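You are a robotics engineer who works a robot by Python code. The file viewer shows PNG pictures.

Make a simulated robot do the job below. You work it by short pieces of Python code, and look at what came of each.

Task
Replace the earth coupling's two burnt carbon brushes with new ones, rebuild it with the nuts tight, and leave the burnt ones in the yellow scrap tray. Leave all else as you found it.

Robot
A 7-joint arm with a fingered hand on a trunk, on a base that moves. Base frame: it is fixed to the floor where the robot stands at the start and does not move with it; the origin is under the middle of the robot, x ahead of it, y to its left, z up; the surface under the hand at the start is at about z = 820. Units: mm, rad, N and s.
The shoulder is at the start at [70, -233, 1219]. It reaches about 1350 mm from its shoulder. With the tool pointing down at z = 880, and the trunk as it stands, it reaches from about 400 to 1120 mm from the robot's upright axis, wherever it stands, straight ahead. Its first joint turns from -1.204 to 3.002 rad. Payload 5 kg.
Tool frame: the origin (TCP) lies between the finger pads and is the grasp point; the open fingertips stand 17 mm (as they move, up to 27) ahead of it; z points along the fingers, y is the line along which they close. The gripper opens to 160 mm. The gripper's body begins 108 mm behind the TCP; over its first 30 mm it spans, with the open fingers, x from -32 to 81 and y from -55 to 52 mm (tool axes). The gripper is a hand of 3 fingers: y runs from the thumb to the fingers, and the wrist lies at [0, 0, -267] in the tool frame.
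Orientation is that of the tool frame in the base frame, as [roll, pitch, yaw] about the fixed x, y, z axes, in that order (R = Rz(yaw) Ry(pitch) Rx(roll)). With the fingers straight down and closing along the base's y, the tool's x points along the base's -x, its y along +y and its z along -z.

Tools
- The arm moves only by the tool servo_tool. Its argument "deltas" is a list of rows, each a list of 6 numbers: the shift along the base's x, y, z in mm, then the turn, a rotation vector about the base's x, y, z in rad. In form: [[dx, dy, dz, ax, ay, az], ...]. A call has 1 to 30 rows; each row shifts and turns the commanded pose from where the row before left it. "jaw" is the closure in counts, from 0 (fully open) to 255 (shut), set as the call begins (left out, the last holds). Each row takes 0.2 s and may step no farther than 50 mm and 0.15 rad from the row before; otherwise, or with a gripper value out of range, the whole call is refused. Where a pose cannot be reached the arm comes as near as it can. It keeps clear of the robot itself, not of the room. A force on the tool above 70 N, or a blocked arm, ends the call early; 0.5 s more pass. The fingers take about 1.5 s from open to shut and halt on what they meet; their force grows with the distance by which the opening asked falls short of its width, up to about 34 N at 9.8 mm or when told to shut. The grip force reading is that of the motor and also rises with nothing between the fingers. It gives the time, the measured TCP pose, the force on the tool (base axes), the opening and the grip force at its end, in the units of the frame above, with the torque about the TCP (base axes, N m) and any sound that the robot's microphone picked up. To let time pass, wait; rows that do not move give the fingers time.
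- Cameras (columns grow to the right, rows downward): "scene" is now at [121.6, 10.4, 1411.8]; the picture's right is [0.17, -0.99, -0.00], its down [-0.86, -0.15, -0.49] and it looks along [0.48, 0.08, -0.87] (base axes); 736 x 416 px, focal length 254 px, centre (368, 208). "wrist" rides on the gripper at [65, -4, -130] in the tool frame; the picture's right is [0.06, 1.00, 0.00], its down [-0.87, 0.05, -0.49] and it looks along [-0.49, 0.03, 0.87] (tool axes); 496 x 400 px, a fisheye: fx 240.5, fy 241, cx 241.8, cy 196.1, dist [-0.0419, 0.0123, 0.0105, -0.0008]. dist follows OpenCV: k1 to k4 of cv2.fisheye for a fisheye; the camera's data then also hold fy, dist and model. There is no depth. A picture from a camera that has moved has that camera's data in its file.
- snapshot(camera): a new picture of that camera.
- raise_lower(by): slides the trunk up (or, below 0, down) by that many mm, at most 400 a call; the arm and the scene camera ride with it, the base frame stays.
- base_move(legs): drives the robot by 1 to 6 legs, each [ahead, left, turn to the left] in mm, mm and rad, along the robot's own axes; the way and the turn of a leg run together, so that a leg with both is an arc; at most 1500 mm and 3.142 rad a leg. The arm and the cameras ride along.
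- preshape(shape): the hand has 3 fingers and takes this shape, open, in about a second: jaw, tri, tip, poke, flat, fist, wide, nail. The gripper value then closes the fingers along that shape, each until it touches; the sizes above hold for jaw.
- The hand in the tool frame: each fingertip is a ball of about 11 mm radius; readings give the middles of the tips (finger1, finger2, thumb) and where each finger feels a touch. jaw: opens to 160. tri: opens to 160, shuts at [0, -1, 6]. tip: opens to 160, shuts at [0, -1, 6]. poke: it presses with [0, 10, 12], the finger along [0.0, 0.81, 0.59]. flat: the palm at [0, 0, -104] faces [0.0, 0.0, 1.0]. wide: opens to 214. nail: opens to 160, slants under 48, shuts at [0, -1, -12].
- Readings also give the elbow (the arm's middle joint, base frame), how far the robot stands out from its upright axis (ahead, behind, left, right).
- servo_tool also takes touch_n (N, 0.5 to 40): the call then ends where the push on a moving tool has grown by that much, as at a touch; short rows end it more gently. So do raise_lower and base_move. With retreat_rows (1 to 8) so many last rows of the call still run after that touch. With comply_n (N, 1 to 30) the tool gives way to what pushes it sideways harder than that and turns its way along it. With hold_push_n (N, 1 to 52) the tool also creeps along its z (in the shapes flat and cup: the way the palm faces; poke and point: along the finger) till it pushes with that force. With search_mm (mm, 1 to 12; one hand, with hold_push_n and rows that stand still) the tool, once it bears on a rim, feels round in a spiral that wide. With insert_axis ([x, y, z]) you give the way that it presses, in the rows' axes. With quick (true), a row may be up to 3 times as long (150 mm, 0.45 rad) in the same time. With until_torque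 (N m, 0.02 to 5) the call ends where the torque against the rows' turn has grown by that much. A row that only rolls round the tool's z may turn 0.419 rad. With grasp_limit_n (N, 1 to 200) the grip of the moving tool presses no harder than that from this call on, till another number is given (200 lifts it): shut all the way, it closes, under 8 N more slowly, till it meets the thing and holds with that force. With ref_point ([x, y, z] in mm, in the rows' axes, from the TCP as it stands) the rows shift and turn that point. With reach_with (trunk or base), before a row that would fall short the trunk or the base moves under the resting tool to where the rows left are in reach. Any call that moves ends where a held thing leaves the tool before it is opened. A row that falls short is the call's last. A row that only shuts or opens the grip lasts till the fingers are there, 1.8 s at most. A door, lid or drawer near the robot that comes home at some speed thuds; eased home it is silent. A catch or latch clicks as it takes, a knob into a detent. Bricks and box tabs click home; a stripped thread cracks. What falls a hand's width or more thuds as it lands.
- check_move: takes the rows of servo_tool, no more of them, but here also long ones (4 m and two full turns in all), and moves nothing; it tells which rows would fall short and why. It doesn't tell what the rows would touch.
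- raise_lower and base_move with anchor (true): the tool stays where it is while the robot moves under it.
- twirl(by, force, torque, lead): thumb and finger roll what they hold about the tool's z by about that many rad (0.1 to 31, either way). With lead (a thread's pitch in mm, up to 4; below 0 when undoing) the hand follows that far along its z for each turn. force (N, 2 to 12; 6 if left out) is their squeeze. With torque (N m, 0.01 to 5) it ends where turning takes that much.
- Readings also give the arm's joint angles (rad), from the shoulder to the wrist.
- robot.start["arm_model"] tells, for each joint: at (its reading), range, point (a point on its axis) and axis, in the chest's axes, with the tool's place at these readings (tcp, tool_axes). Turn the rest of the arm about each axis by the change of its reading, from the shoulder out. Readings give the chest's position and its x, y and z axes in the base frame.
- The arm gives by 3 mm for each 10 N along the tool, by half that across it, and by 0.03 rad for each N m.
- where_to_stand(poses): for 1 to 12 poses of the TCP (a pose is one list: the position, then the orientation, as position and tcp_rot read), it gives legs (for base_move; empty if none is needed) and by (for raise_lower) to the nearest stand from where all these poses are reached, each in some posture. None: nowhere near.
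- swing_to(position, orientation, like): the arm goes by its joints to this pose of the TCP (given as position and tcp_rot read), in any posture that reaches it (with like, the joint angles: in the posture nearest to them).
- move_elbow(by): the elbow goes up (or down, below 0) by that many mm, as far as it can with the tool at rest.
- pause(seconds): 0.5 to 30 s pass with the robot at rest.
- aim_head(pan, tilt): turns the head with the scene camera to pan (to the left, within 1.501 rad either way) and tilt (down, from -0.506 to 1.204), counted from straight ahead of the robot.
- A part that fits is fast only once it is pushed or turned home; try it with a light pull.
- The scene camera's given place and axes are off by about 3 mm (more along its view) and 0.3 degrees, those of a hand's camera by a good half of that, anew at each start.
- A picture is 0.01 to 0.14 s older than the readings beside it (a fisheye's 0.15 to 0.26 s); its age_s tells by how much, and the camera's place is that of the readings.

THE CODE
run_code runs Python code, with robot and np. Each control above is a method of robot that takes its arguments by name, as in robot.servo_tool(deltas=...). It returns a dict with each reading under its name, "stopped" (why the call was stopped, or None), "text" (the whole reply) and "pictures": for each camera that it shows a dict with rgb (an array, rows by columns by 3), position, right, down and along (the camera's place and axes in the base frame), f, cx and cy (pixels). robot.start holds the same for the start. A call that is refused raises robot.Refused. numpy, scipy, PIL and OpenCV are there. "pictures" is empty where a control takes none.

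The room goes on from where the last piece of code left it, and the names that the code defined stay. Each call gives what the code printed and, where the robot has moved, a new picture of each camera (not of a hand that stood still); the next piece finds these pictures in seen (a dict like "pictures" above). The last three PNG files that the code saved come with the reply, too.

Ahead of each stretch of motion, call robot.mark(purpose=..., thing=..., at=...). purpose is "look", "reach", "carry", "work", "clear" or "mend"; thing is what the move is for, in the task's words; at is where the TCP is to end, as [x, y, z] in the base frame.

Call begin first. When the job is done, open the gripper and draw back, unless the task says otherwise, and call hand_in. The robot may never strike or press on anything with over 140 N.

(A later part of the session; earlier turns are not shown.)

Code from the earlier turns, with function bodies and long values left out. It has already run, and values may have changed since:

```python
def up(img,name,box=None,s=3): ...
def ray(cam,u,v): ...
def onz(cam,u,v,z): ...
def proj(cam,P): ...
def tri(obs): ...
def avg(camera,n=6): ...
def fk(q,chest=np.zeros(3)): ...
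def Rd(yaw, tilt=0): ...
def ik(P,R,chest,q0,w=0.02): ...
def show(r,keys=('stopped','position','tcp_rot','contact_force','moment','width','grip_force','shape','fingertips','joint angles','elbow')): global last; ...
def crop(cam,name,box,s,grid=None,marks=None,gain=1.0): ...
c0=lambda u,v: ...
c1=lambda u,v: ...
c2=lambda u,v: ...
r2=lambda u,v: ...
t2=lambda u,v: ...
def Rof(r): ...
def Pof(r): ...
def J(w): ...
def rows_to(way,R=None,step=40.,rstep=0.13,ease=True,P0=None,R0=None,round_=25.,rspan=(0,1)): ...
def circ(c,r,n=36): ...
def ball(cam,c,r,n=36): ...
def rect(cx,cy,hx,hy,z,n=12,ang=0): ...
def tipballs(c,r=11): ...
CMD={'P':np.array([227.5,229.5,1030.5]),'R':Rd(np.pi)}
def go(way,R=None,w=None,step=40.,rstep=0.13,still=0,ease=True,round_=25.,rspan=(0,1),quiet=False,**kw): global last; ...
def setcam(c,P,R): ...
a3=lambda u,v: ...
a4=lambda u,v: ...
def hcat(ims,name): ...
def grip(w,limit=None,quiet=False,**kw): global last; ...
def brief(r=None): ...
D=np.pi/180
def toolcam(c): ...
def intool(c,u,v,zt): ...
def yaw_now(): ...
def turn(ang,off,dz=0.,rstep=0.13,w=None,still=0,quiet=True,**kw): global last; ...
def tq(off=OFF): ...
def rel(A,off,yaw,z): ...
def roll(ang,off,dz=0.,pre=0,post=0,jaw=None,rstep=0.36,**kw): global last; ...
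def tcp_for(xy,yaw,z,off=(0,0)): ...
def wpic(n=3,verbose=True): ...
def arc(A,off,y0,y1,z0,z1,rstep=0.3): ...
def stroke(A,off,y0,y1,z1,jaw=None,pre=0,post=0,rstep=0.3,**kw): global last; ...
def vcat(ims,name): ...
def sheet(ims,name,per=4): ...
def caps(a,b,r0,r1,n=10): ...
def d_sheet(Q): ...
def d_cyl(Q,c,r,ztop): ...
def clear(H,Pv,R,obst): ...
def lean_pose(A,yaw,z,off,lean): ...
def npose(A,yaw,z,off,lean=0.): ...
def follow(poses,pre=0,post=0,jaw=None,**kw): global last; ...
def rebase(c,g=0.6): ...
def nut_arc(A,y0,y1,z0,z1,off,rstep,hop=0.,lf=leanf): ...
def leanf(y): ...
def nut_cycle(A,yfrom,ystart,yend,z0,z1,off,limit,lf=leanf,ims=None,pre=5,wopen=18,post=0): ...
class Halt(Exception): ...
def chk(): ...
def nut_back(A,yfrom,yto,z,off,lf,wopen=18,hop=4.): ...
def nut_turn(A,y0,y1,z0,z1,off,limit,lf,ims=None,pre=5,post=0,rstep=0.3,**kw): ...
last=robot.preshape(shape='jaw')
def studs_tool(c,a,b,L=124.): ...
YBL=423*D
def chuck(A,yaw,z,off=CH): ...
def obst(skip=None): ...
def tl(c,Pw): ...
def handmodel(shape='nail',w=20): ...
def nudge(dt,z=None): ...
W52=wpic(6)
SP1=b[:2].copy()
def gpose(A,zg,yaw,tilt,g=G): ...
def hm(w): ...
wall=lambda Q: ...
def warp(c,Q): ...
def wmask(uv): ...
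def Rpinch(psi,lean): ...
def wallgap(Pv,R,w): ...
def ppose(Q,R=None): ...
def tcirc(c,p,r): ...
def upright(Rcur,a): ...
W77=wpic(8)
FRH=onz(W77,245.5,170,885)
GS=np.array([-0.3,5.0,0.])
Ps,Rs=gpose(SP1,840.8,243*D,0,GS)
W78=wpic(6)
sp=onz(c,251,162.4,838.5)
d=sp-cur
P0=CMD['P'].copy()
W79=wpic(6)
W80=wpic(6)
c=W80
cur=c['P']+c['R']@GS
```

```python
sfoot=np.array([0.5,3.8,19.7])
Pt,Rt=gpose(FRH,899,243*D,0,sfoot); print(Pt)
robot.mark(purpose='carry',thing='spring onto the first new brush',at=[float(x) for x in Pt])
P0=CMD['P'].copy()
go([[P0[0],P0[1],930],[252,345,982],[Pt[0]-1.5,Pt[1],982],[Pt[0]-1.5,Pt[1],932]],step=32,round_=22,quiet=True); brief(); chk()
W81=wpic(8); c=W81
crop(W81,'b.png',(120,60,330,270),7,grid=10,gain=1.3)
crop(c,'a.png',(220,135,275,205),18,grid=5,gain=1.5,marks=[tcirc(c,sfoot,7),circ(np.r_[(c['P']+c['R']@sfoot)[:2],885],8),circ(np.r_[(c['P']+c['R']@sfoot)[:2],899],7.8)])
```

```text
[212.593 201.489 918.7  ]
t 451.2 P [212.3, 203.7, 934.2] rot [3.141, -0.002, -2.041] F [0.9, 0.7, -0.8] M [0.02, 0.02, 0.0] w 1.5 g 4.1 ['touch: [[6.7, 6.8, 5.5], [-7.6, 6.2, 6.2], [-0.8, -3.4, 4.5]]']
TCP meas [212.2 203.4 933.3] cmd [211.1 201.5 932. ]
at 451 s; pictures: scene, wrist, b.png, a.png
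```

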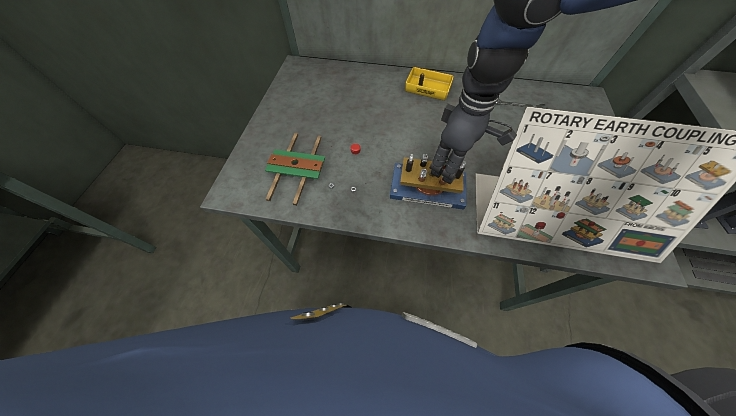

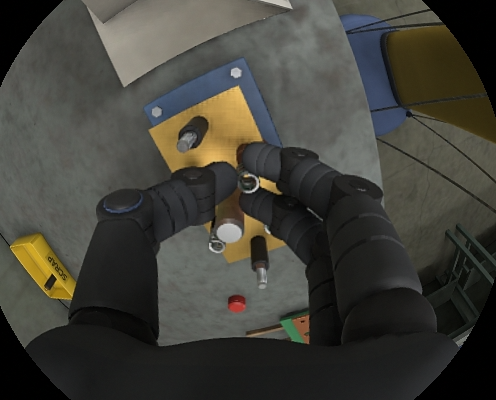

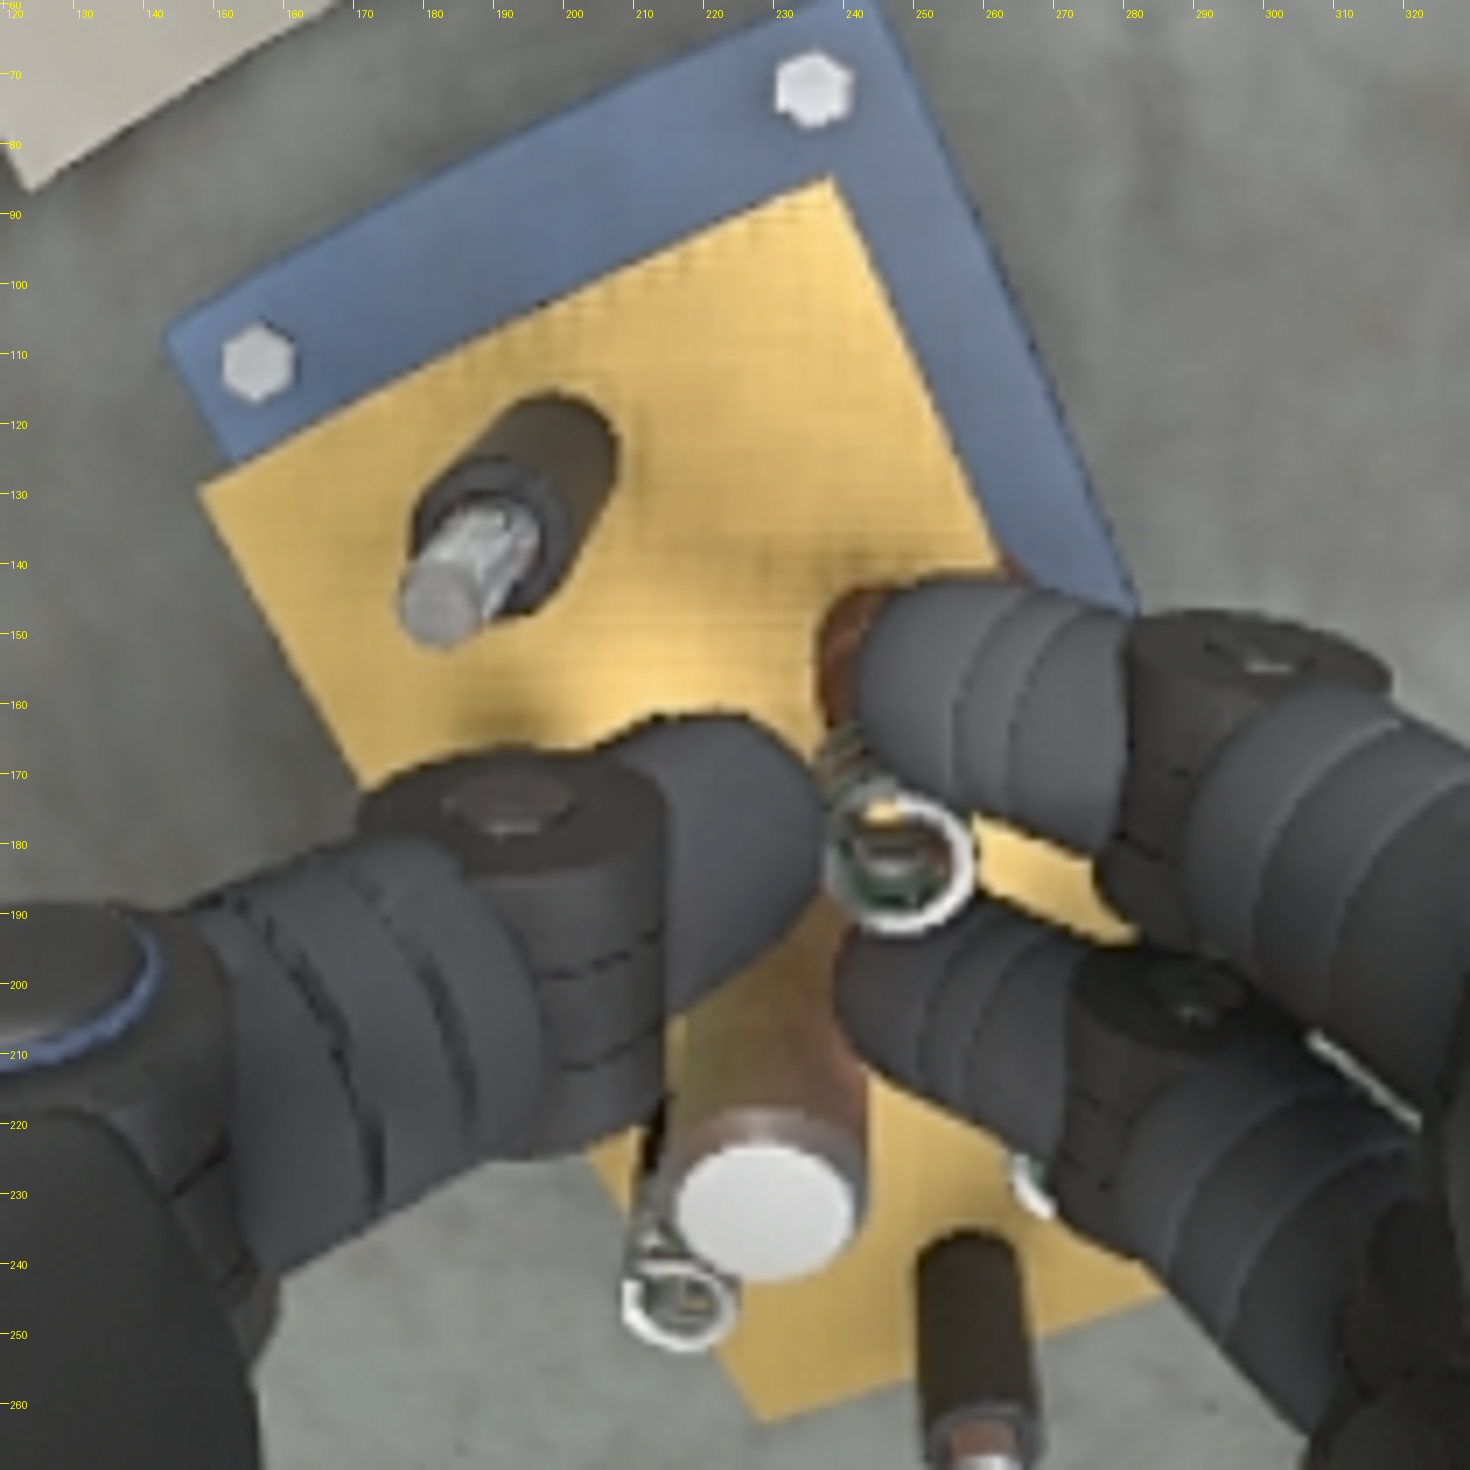

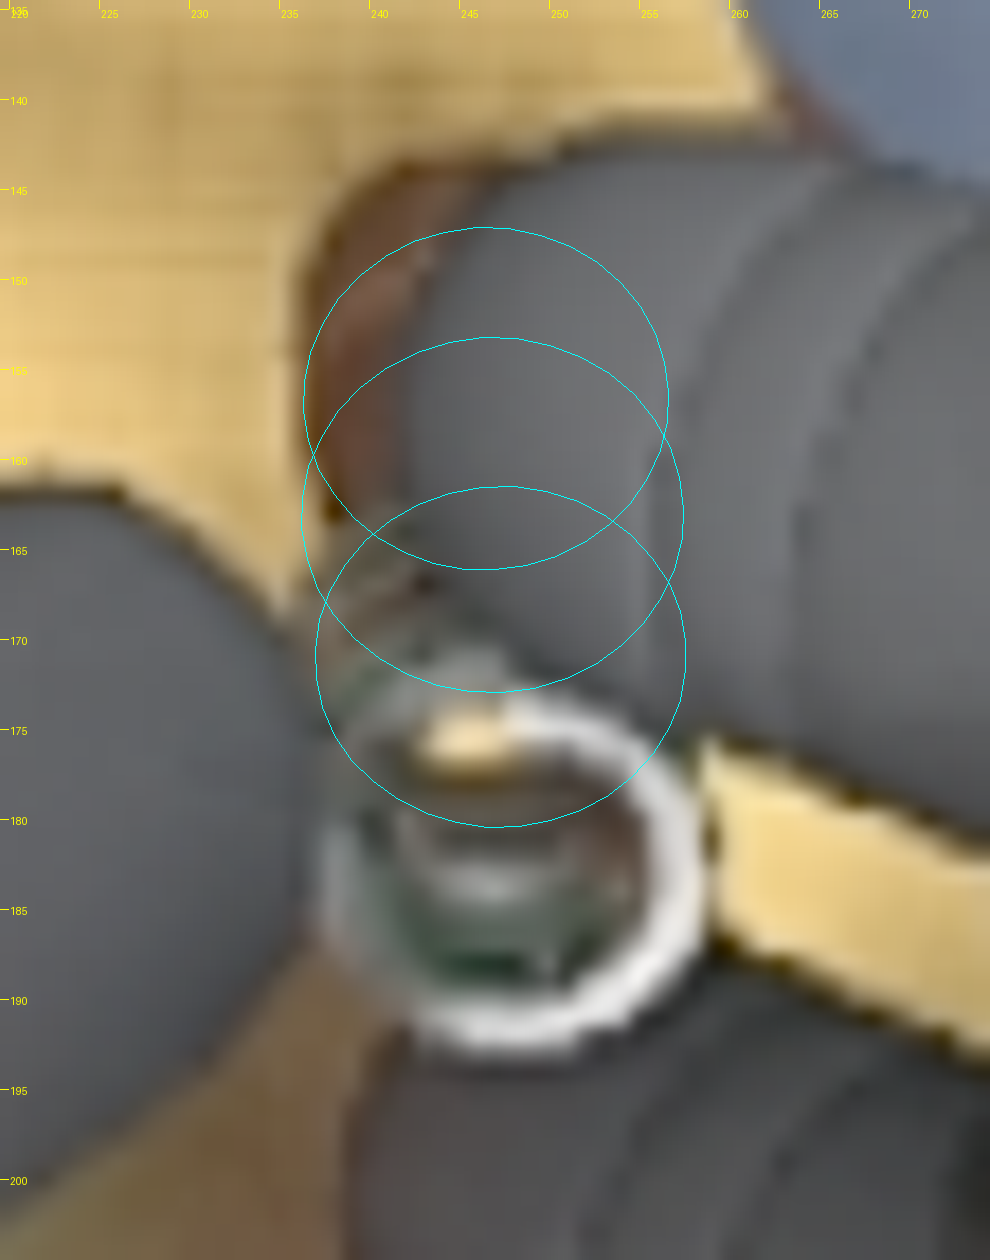

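```python
k1=onz(c,238.2,84.3,885); hole=k1+[15.9,51.8,0]; print(tl(c,hole))
sfoot=np.array([0.5,3.3,19.7])
go([nudge((3.4,0.3),927.3)],step=2.5,quiet=True); brief(); chk()
W82=wpic(8); c=W82
hcat([crop(c,None,(220,135,275,205),18,grid=5,gain=1.5,marks=[circ(np.r_[(c['P']+c['R']@sfoot)[:2],885],8),circ(np.r_[(c['P']+c['R']@sfoot)[:2],899],7.8)]),crop(c,None,(225,75,255,105),18,grid=5)],'a.png')
```

```text
[ 3.5  3.3 48.3]
t 452.4 P [209.4, 199.8, 928.6] rot [3.141, -0.002, -2.041] F [-0.6, -0.4, 1.5] M [0.03, 0.01, 0.0] w 1.5 g 4.1 ['touch: [[5.6, 6.9, 6.1], [-7.1, 5.8, 5.9], [-1.6, -2.3, 5.6]]']
TCP meas [210.1 199.7 928.1] cmd [209.3 198.6 927.3]
at 452 s; pictures: scene, wrist, a.png
```

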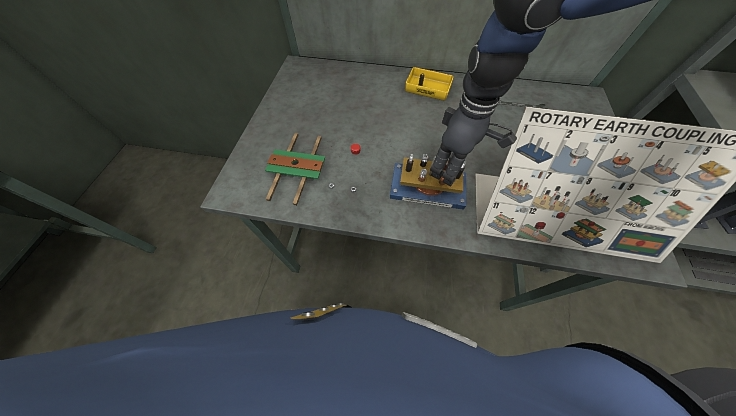

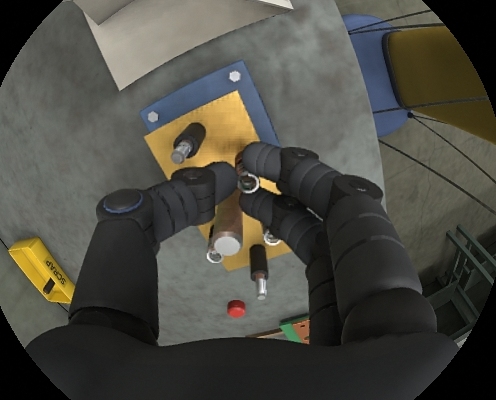

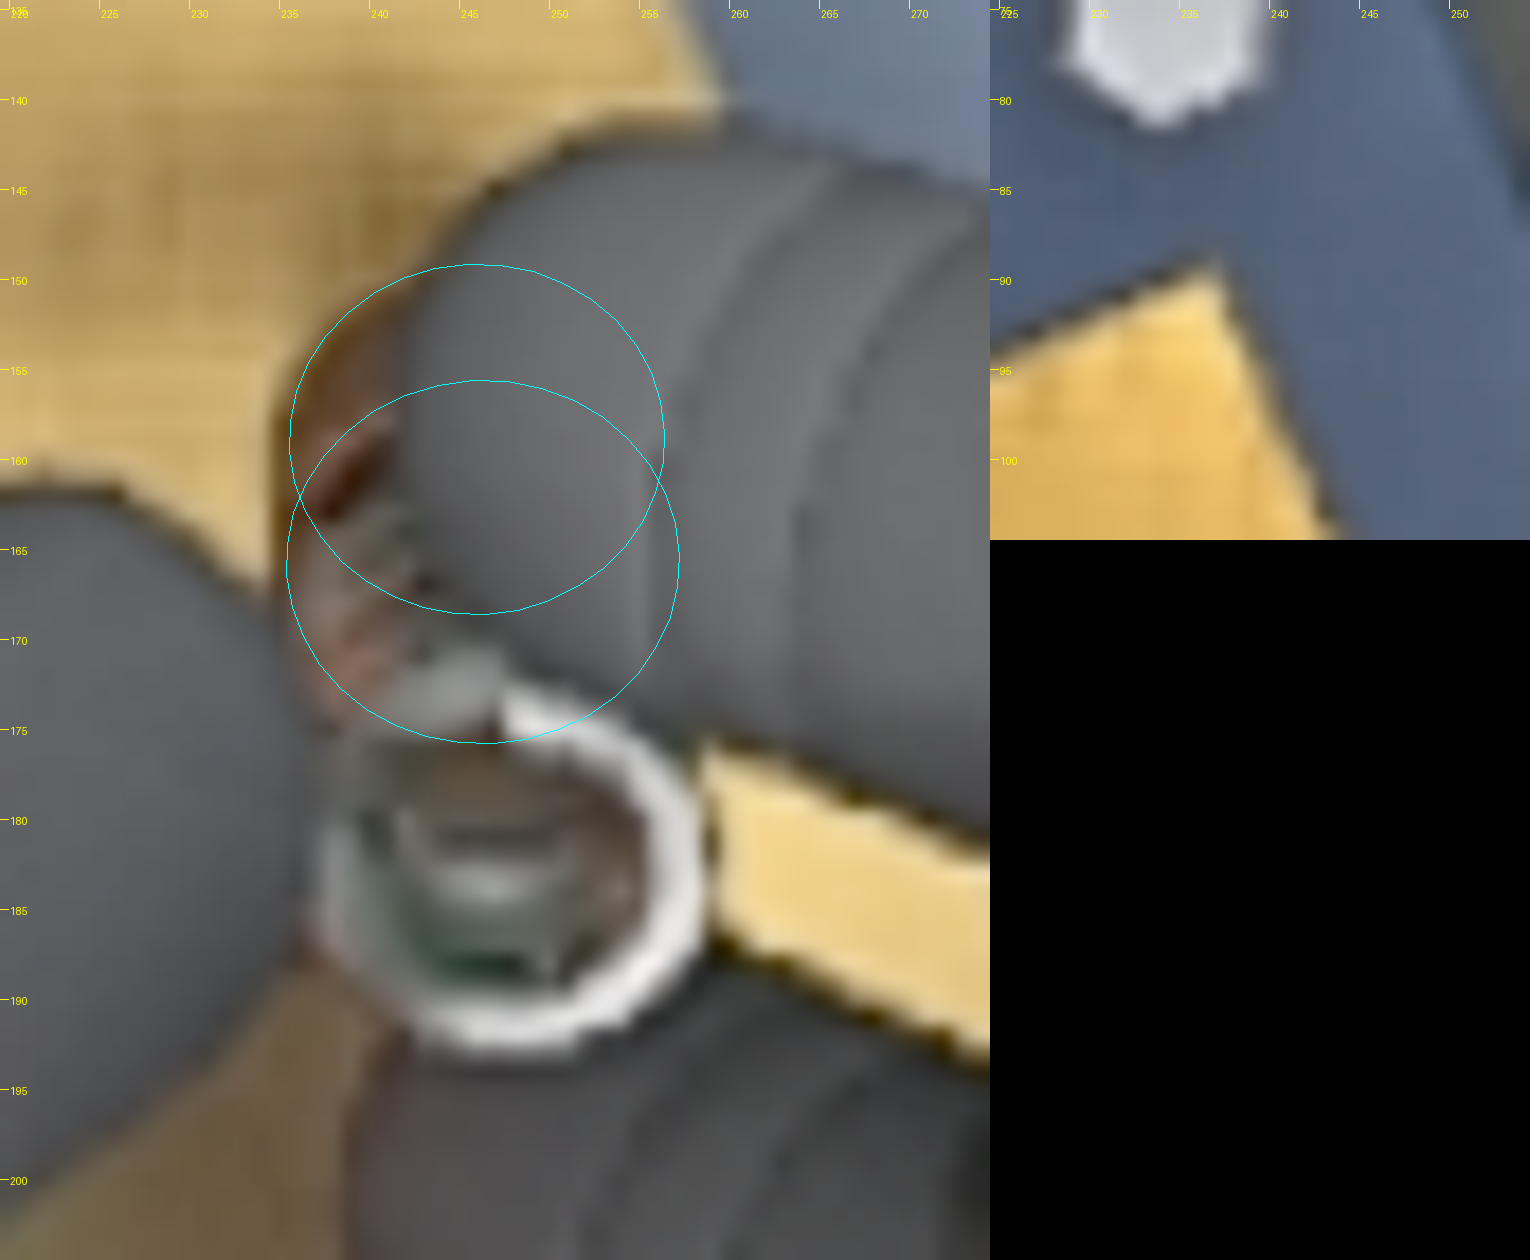

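```python
robot.mark(purpose='work',thing='spring over the pin of the first new brush',at=[210.,198.6,918.])
Pb=nudge((-0.3,-0.6),916.5)
go([nudge((-0.3,-0.6),926),Pb],step=1.3,round_=0.3,ease=False,touch_n=1.3,quiet=True); brief()
W83=wpic(8); c=W83
crop(c,'a.png',(220,135,275,205),18,grid=5,gain=1.5,marks=[circ(np.r_[(c['P']+c['R']@sfoot)[:2],885],8),circ(np.r_[(c['P']+c['R']@sfoot)[:2],899],7.8)])
```

```text
t 454.6 P [211.6, 200.0, 921.1] rot [3.14, -0.002, -2.04] F [0.1, 0.3, 0.2] M [-0.01, 0.01, 0.0] w 1.5 g 4.2 ['touch: [[5.9, 6.9, 6.3], [-7.4, 6.3, 6.6], [-1.7, -3.1, 5.0]]', "stopped in row 8: the force on the tool changed by as much as was asked; the commanded pose now lies on the row's line, as far along as the tool got"]
TCP meas [211.5 199.8 921.5] cmd [211.6 200.  921.1]
at 455 s; pictures: scene, wrist, a.png
```

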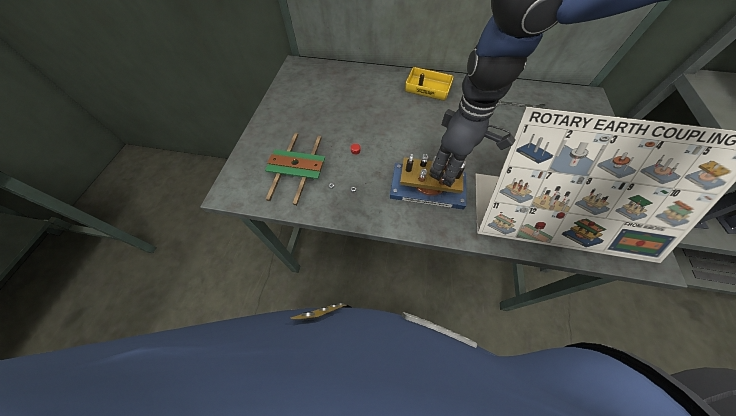

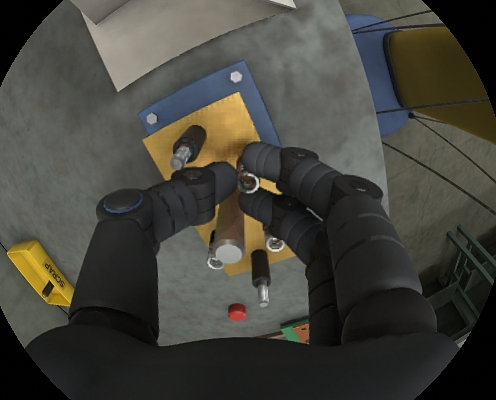

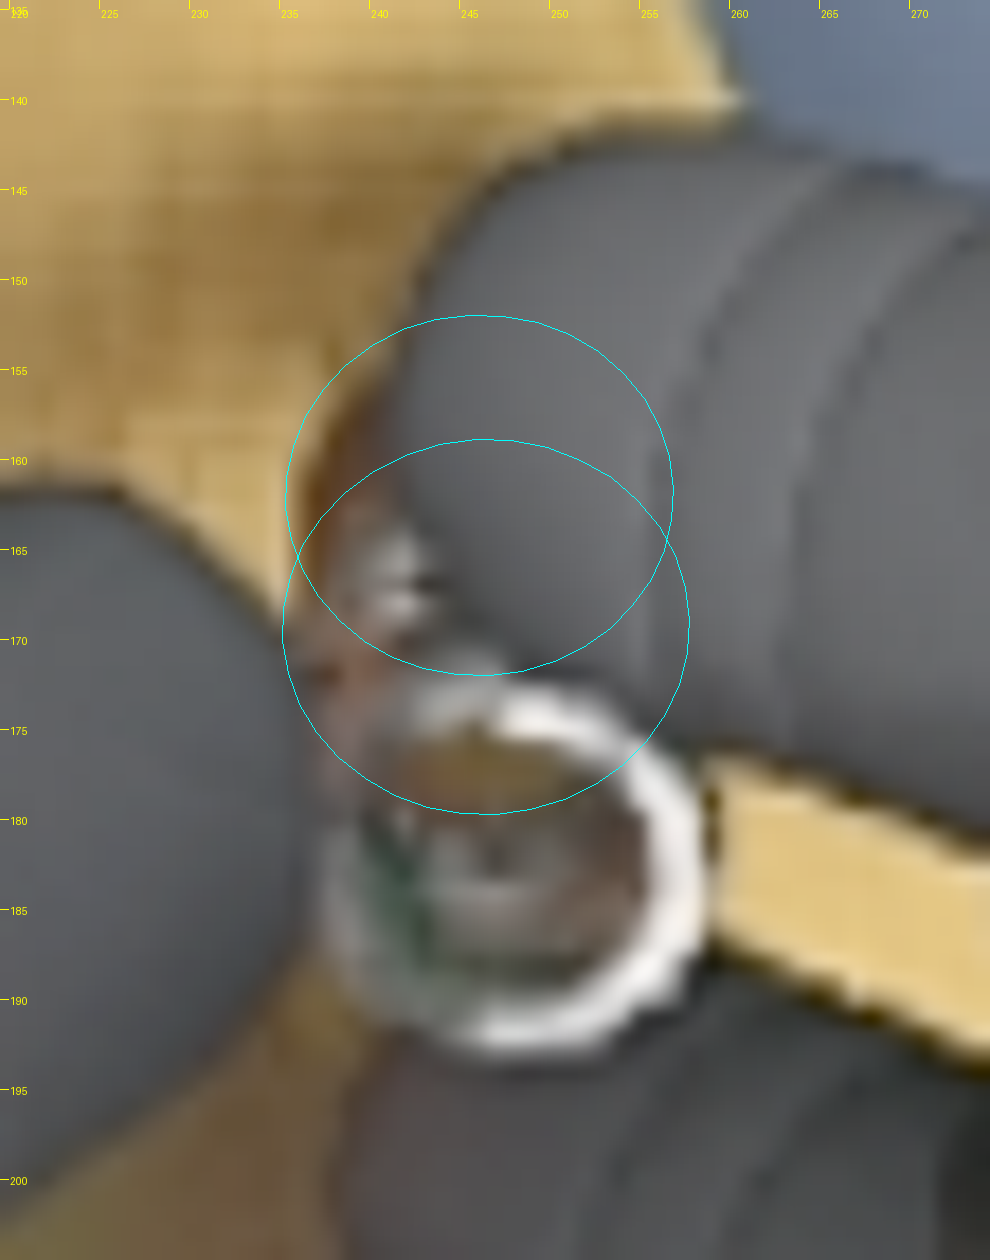

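```python
CMD['P']=np.array([Pb[0],Pb[1],920.0])
robot.mark(purpose='clear',thing='spring on the first new brush',at=[210.,199.,985.])
grip(19,quiet=True); brief()
W84=wpic(8); c=W84
hcat([crop(W,None,(220,140,300,260),11,grid=5,gain=1.5) for W in (W52,W84)],'a.png')
```

```text
t 455.5 P [211.4, 201.2, 922.0] rot [-3.141, -0.002, -2.04] F [-0.8, -0.4, 0.6] M [0.01, -0.04, -0.01] w 19.2 g 0.0 ['mean force: [-0.12, 0.16, -0.06]']
TCP meas [211.6 200.9 921.9] cmd [210.  198.6 920. ]
at 456 s; pictures: scene, wrist, a.png
```

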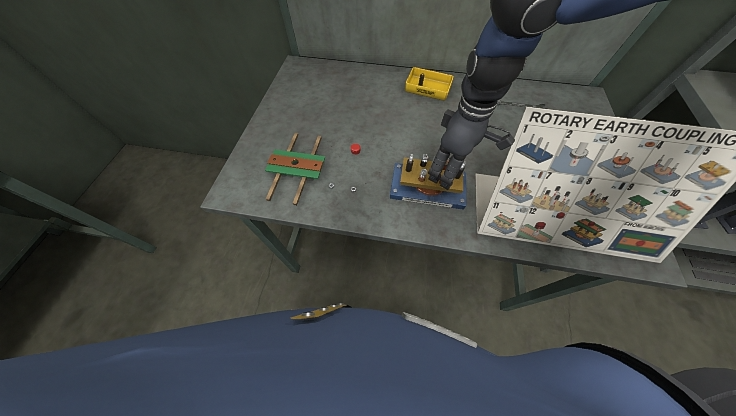

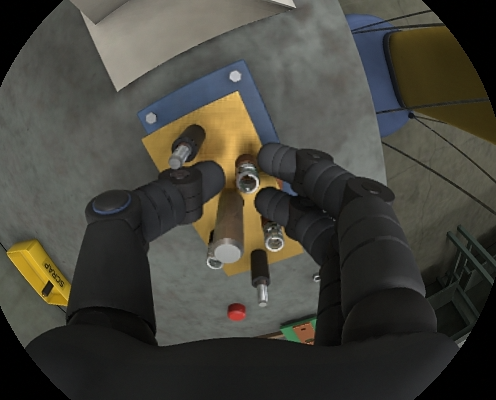

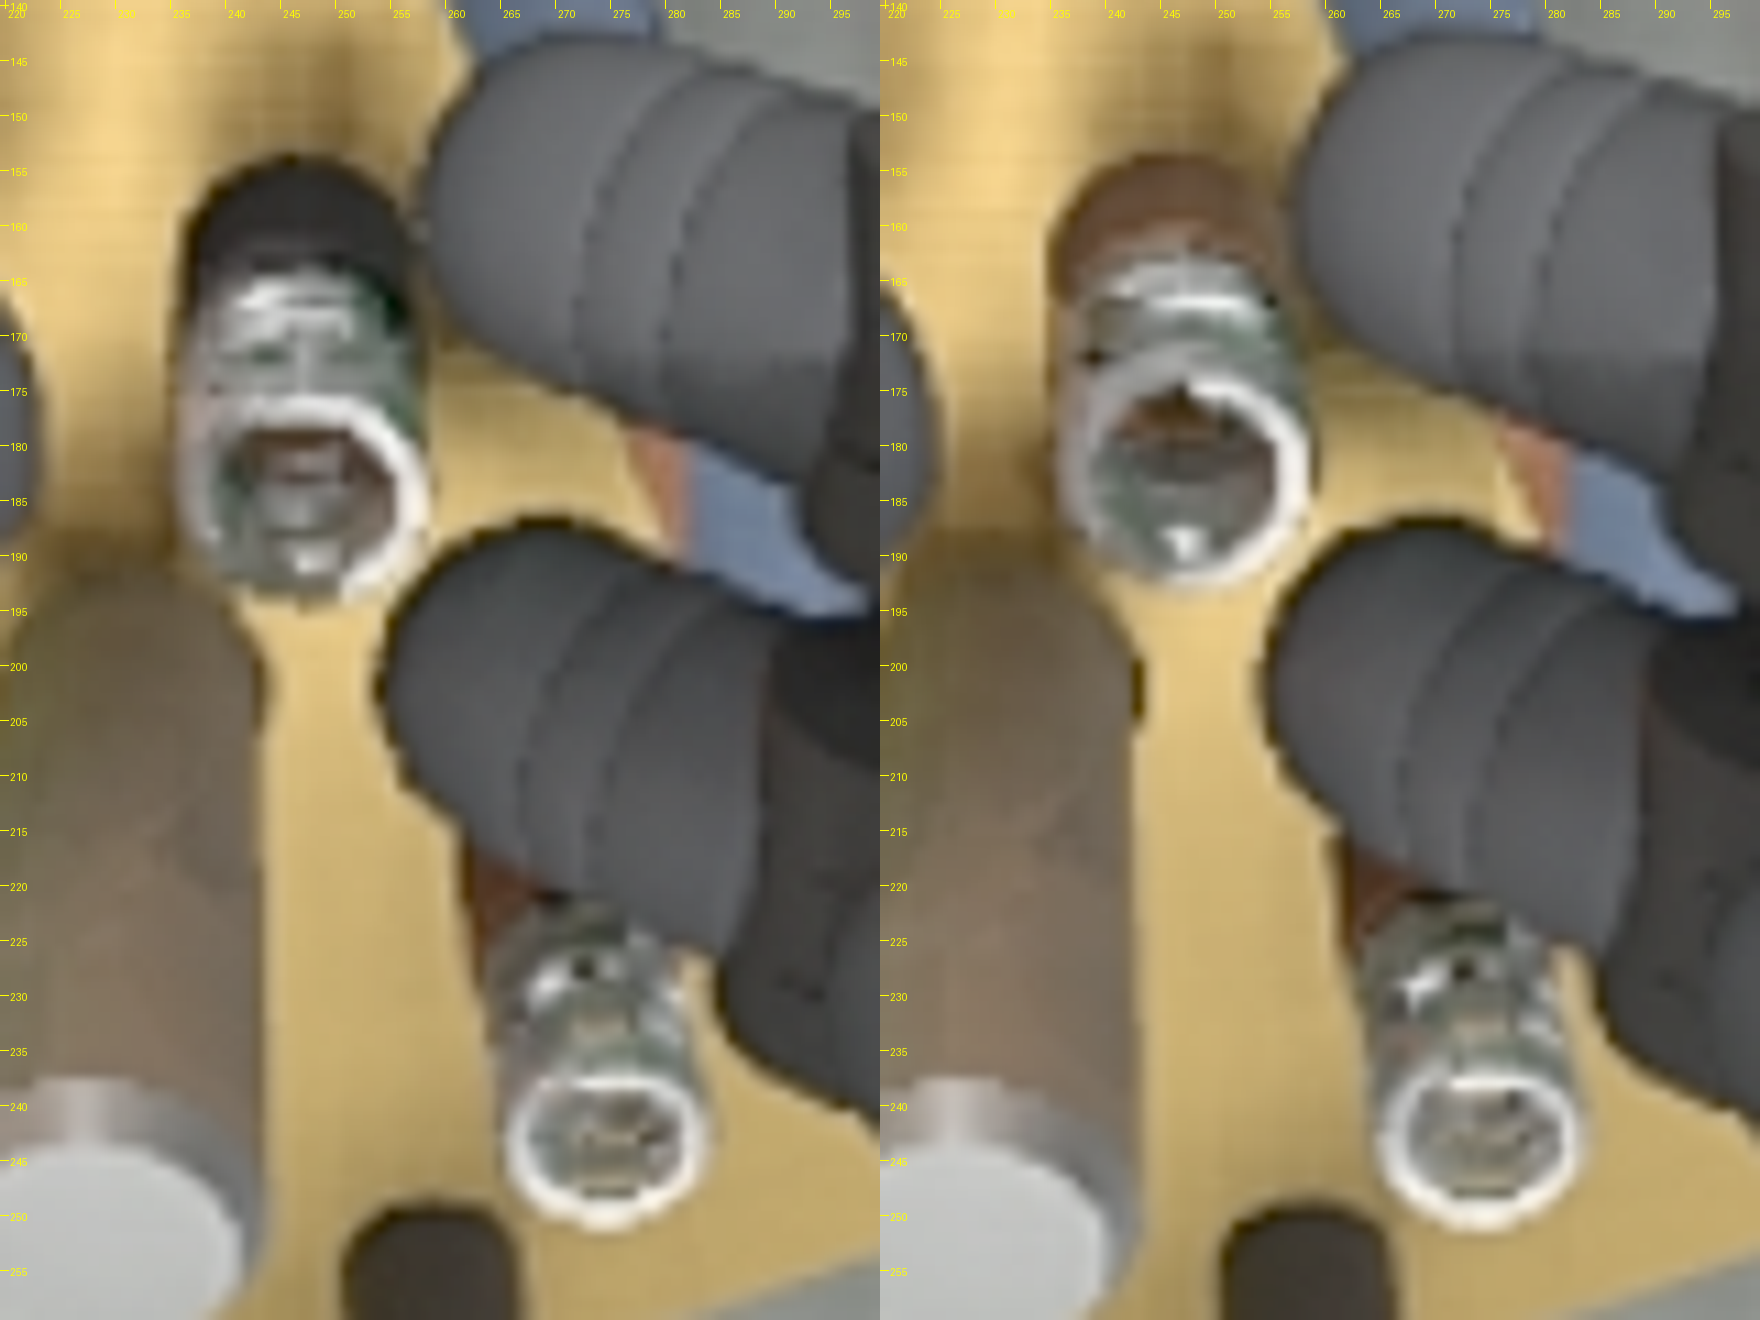

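```python
P0=CMD['P'].copy()
go([[P0[0],P0[1],958]],step=12,quiet=True); chk()
BL=np.array([256.4,255.0])
Pt,Rt=gpose(BL,921.5,YBL,0,np.array([0,4.0,0])); print(Pt)
robot.mark(purpose='reach',thing='spring of the second burnt brush',at=[float(x) for x in Pt])
n=13; poses=[]; Pa=CMD['P'].copy()
for i in range(1,n+1):
    s=i/n; e=s*s*(3-2*s); e=0.5*s+0.5*e
    er=np.clip((s-0.1)/0.9,0,1); er=0.6*er+0.4*er*er*(3-2*er)
    z=958+(985-958)*min(1,s/0.15) if s<0.75 else 985-(s-0.75)/0.25*12
    poses.append((np.r_[Pa[:2]+(Pt[:2]-Pa[:2])*er,z],Rd((243+180*er)*D)))
follow(poses,jaw=J(20)); brief(); chk()
go([[Pt[0],Pt[1],950]],step=10,quiet=True); chk()
W85=wpic(8); c=W85; cur=c['P']+c['R']@np.array([0,4.,0])
crop(c,'a.png',(150,60,330,260),8,grid=10,gain=1.4,marks=[circ(np.r_[cur[:2],z],r) for z,r in ((885,8),(919.5,7))])
```

```text
[252.357 258.519 921.5  ]
t 459.8 P [253.9, 261.0, 974.4] rot [-3.136, 0.001, 1.105] F [-0.2, -0.2, -0.1] M [-0.04, 0.02, 0.03] w 19.9 g 0.0 []
TCP meas [254.  259.4 950.8] cmd [252.4 258.5 950. ]
at 461 s; pictures: scene, wrist, a.png
```

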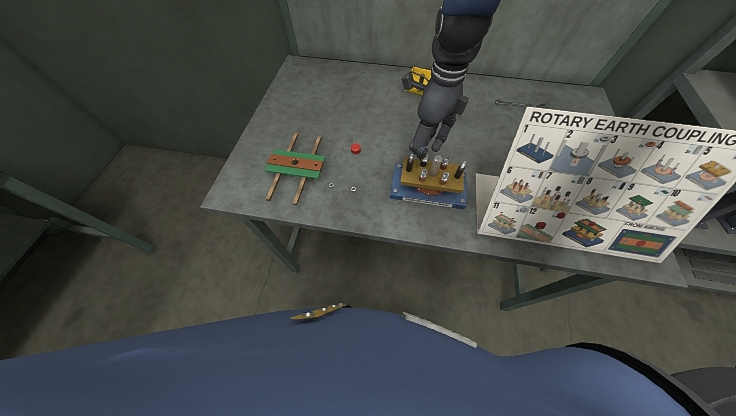

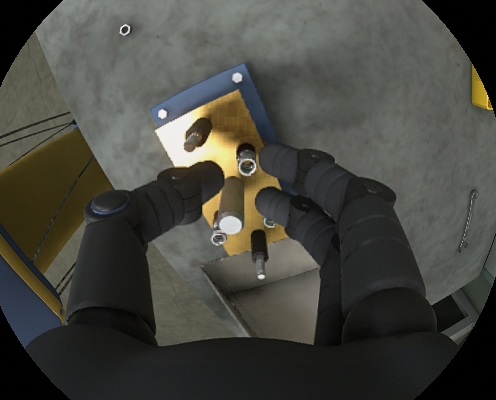

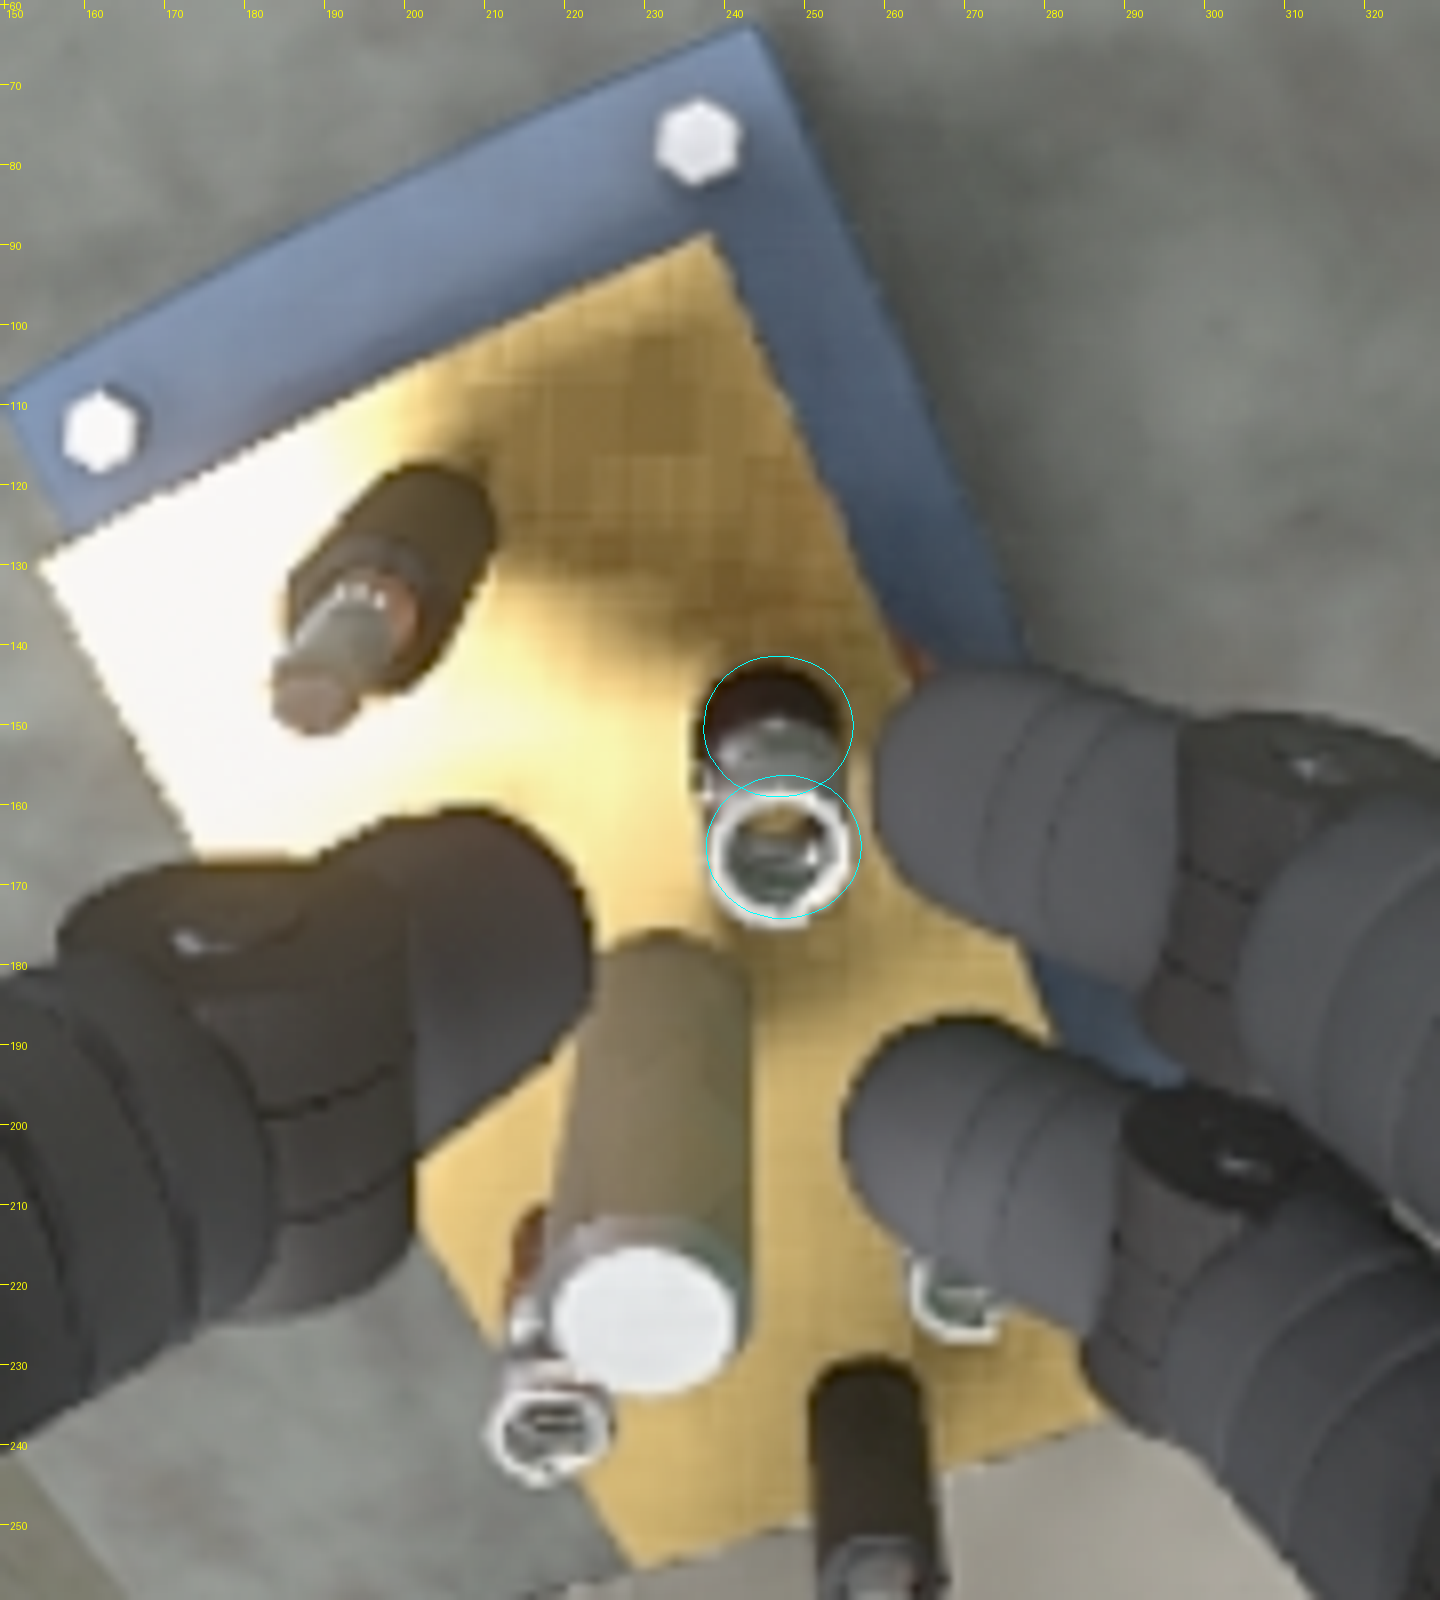

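```python
print(onz(c,246.7,166.6,919.5),onz(c,245.5,151.3,885),onz(c,238.3,88.3,885))
go([nudge((-0.9,-0.4),938.),nudge((-0.9,-0.4),920.5)],step=6,round_=5,touch_n=4,quiet=True); brief(); chk()
W86=wpic(8); c=W86; cur=c['P']+c['R']@np.array([0,4.,0])
crop(c,'a.png',(150,110,330,260),8,grid=10,gain=1.4,marks=[circ(np.r_[cur[:2],z],r) for z,r in ((885,8),(919.5,7))])
```

```text
[257.221 255.306 919.5  ] [256.718 255.589 885.   ] [272.793 307.659 885.   ]
t 462.7 P [253.1, 260.6, 922.3] rot [-3.136, -0.002, 1.099] F [0.1, 0.1, 0.5] M [-0.03, 0.01, -0.02] w 19.9 g 0.1 []
TCP meas [253.2 259.9 922.2] cmd [251.6 257.9 920.5]
at 463 s; pictures: scene, wrist, a.png
```

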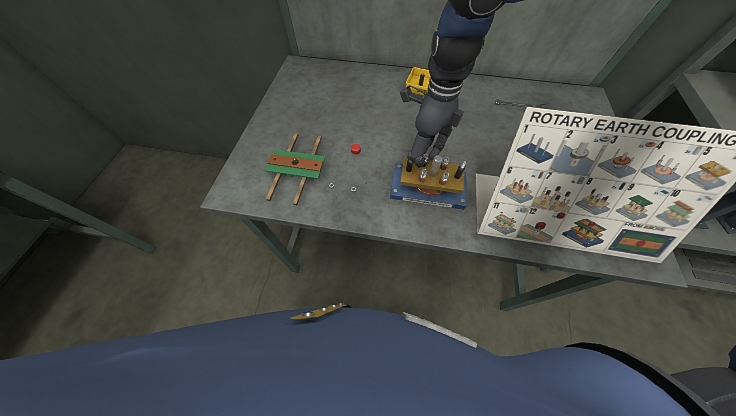

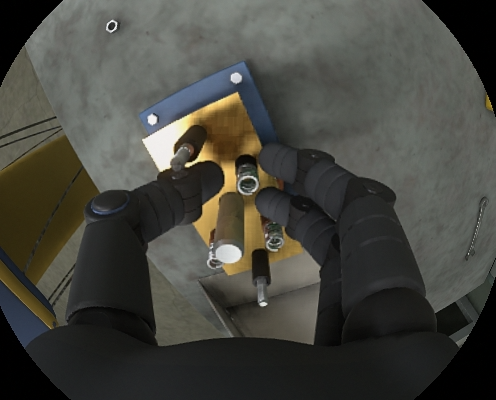

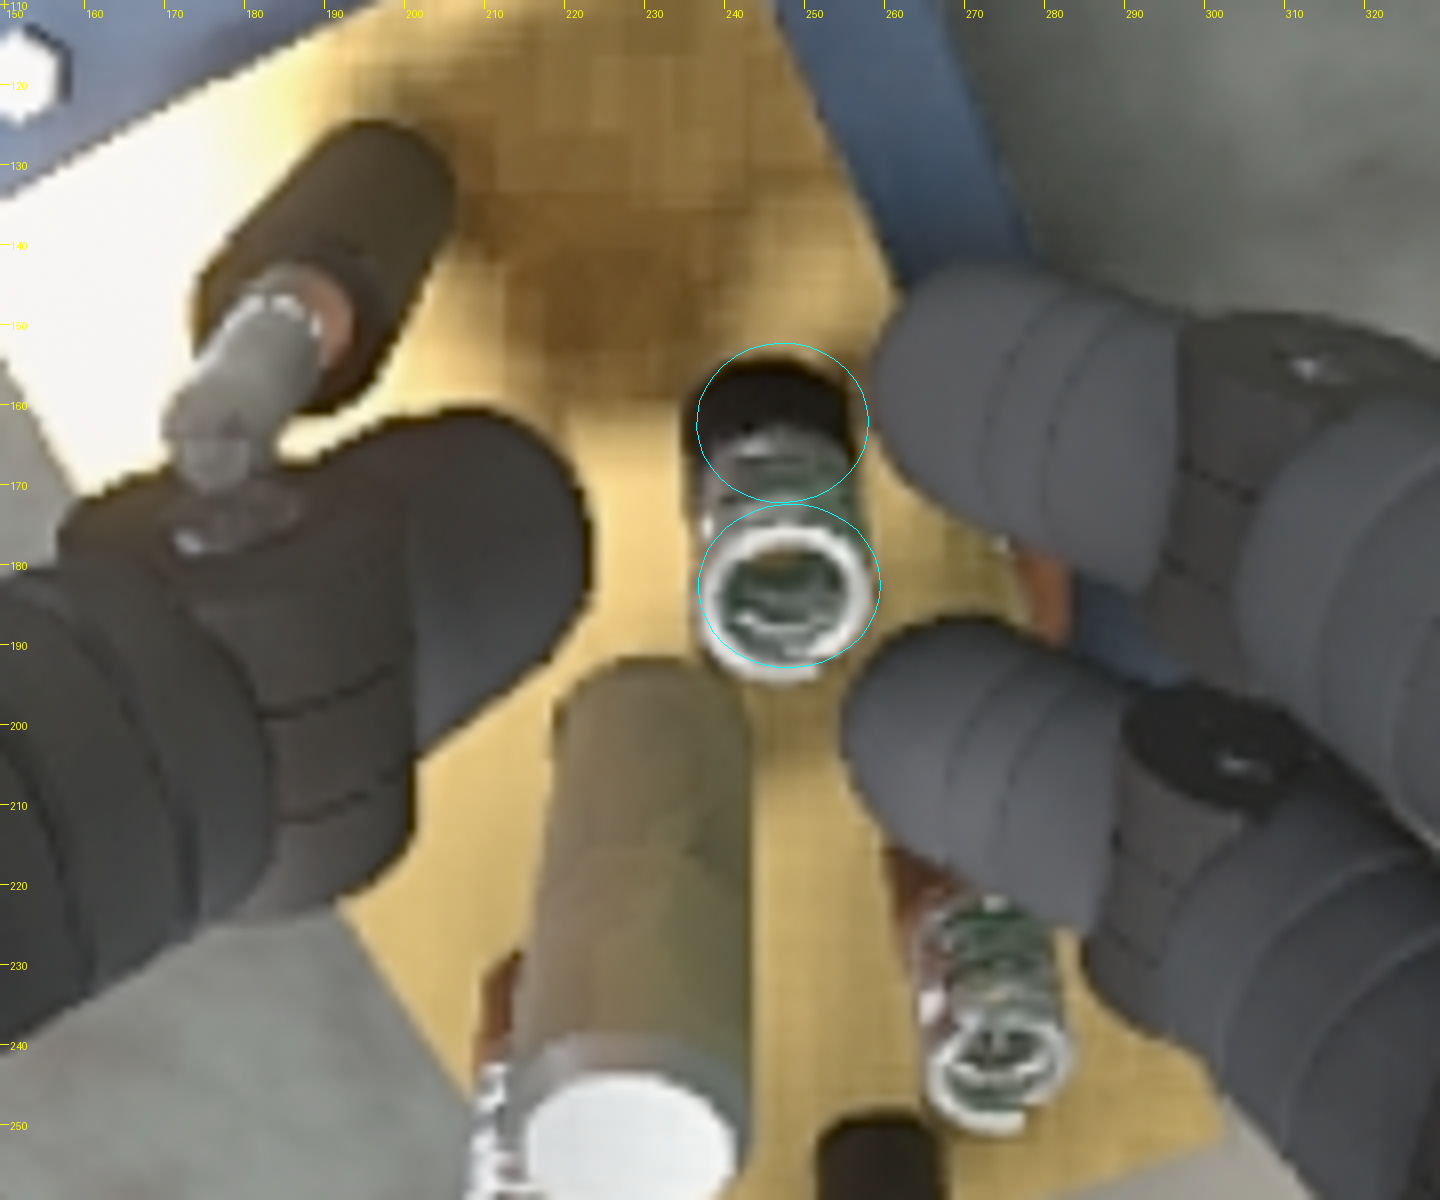

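```python
go([nudge((-0.8,-0.3))],step=2,ease=False,quiet=True)
grip(0,limit=4,quiet=True); brief()
go([],still=2,quiet=True); brief(); print(last['fingertips'])
W87=wpic(4)
robot.mark(purpose='carry',thing='spring of the second burnt brush',at=[362.,284.,841.])
go([CMD['P']+[0,0,18]],step=6,quiet=True); brief(); chk()
W88=wpic(6)
hcat([crop(W,None,(215,135,285,210),12,grid=10,gain=1.6) for W in (W87,W88)],'a.png')
```

```text
t 464.4 P [253.0, 260.2, 922.2] rot [-3.136, -0.002, 1.101] F [-0.6, 0.2, 0.0] M [0.0, -0.03, -0.01] w 0.9 g 3.6 ['mean force: [0.11, 0.07, 0.22]', 'touch: [[6.3, 7.8, 6.2], [-7.7, 7.4, 7.5], [-1.1, -1.5, 3.9]]']
t 464.9 P [253.0, 260.2, 922.2] rot [-3.136, -0.002, 1.101] F [-0.6, -0.5, 0.9] M [0.0, 0.02, -0.01] w 0.0 g 4.5 ['mean force: [0.39, -0.24, 0.28]', 'touch: [[6.2, 7.2, 6.1], [-7.8, 7.6, 6.5], [-2.0, -2.3, 4.1]]']
[[14.9, 8.7, 5.9], [-14.9, 11.8, 6.1], [0.2, -12.5, 4.1]]
TCP meas [253.1 259.5 922.1] cmd [251.  257.3 920.5]
t 466.3 P [252.5, 260.1, 941.7] rot [-3.136, -0.002, 1.101] F [0.1, -0.3, -0.6] M [0.03, 0.01, -0.01] w 0.0 g 3.5 ['touch: [[6.3, 7.6, 5.8], [-8.0, 6.8, 7.2], [-2.7, -1.7, 4.9]]']
TCP meas [252.4 259.3 940.8] cmd [251.  257.3 938.5]
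at 466 s; pictures: scene, wrist, a.png
```

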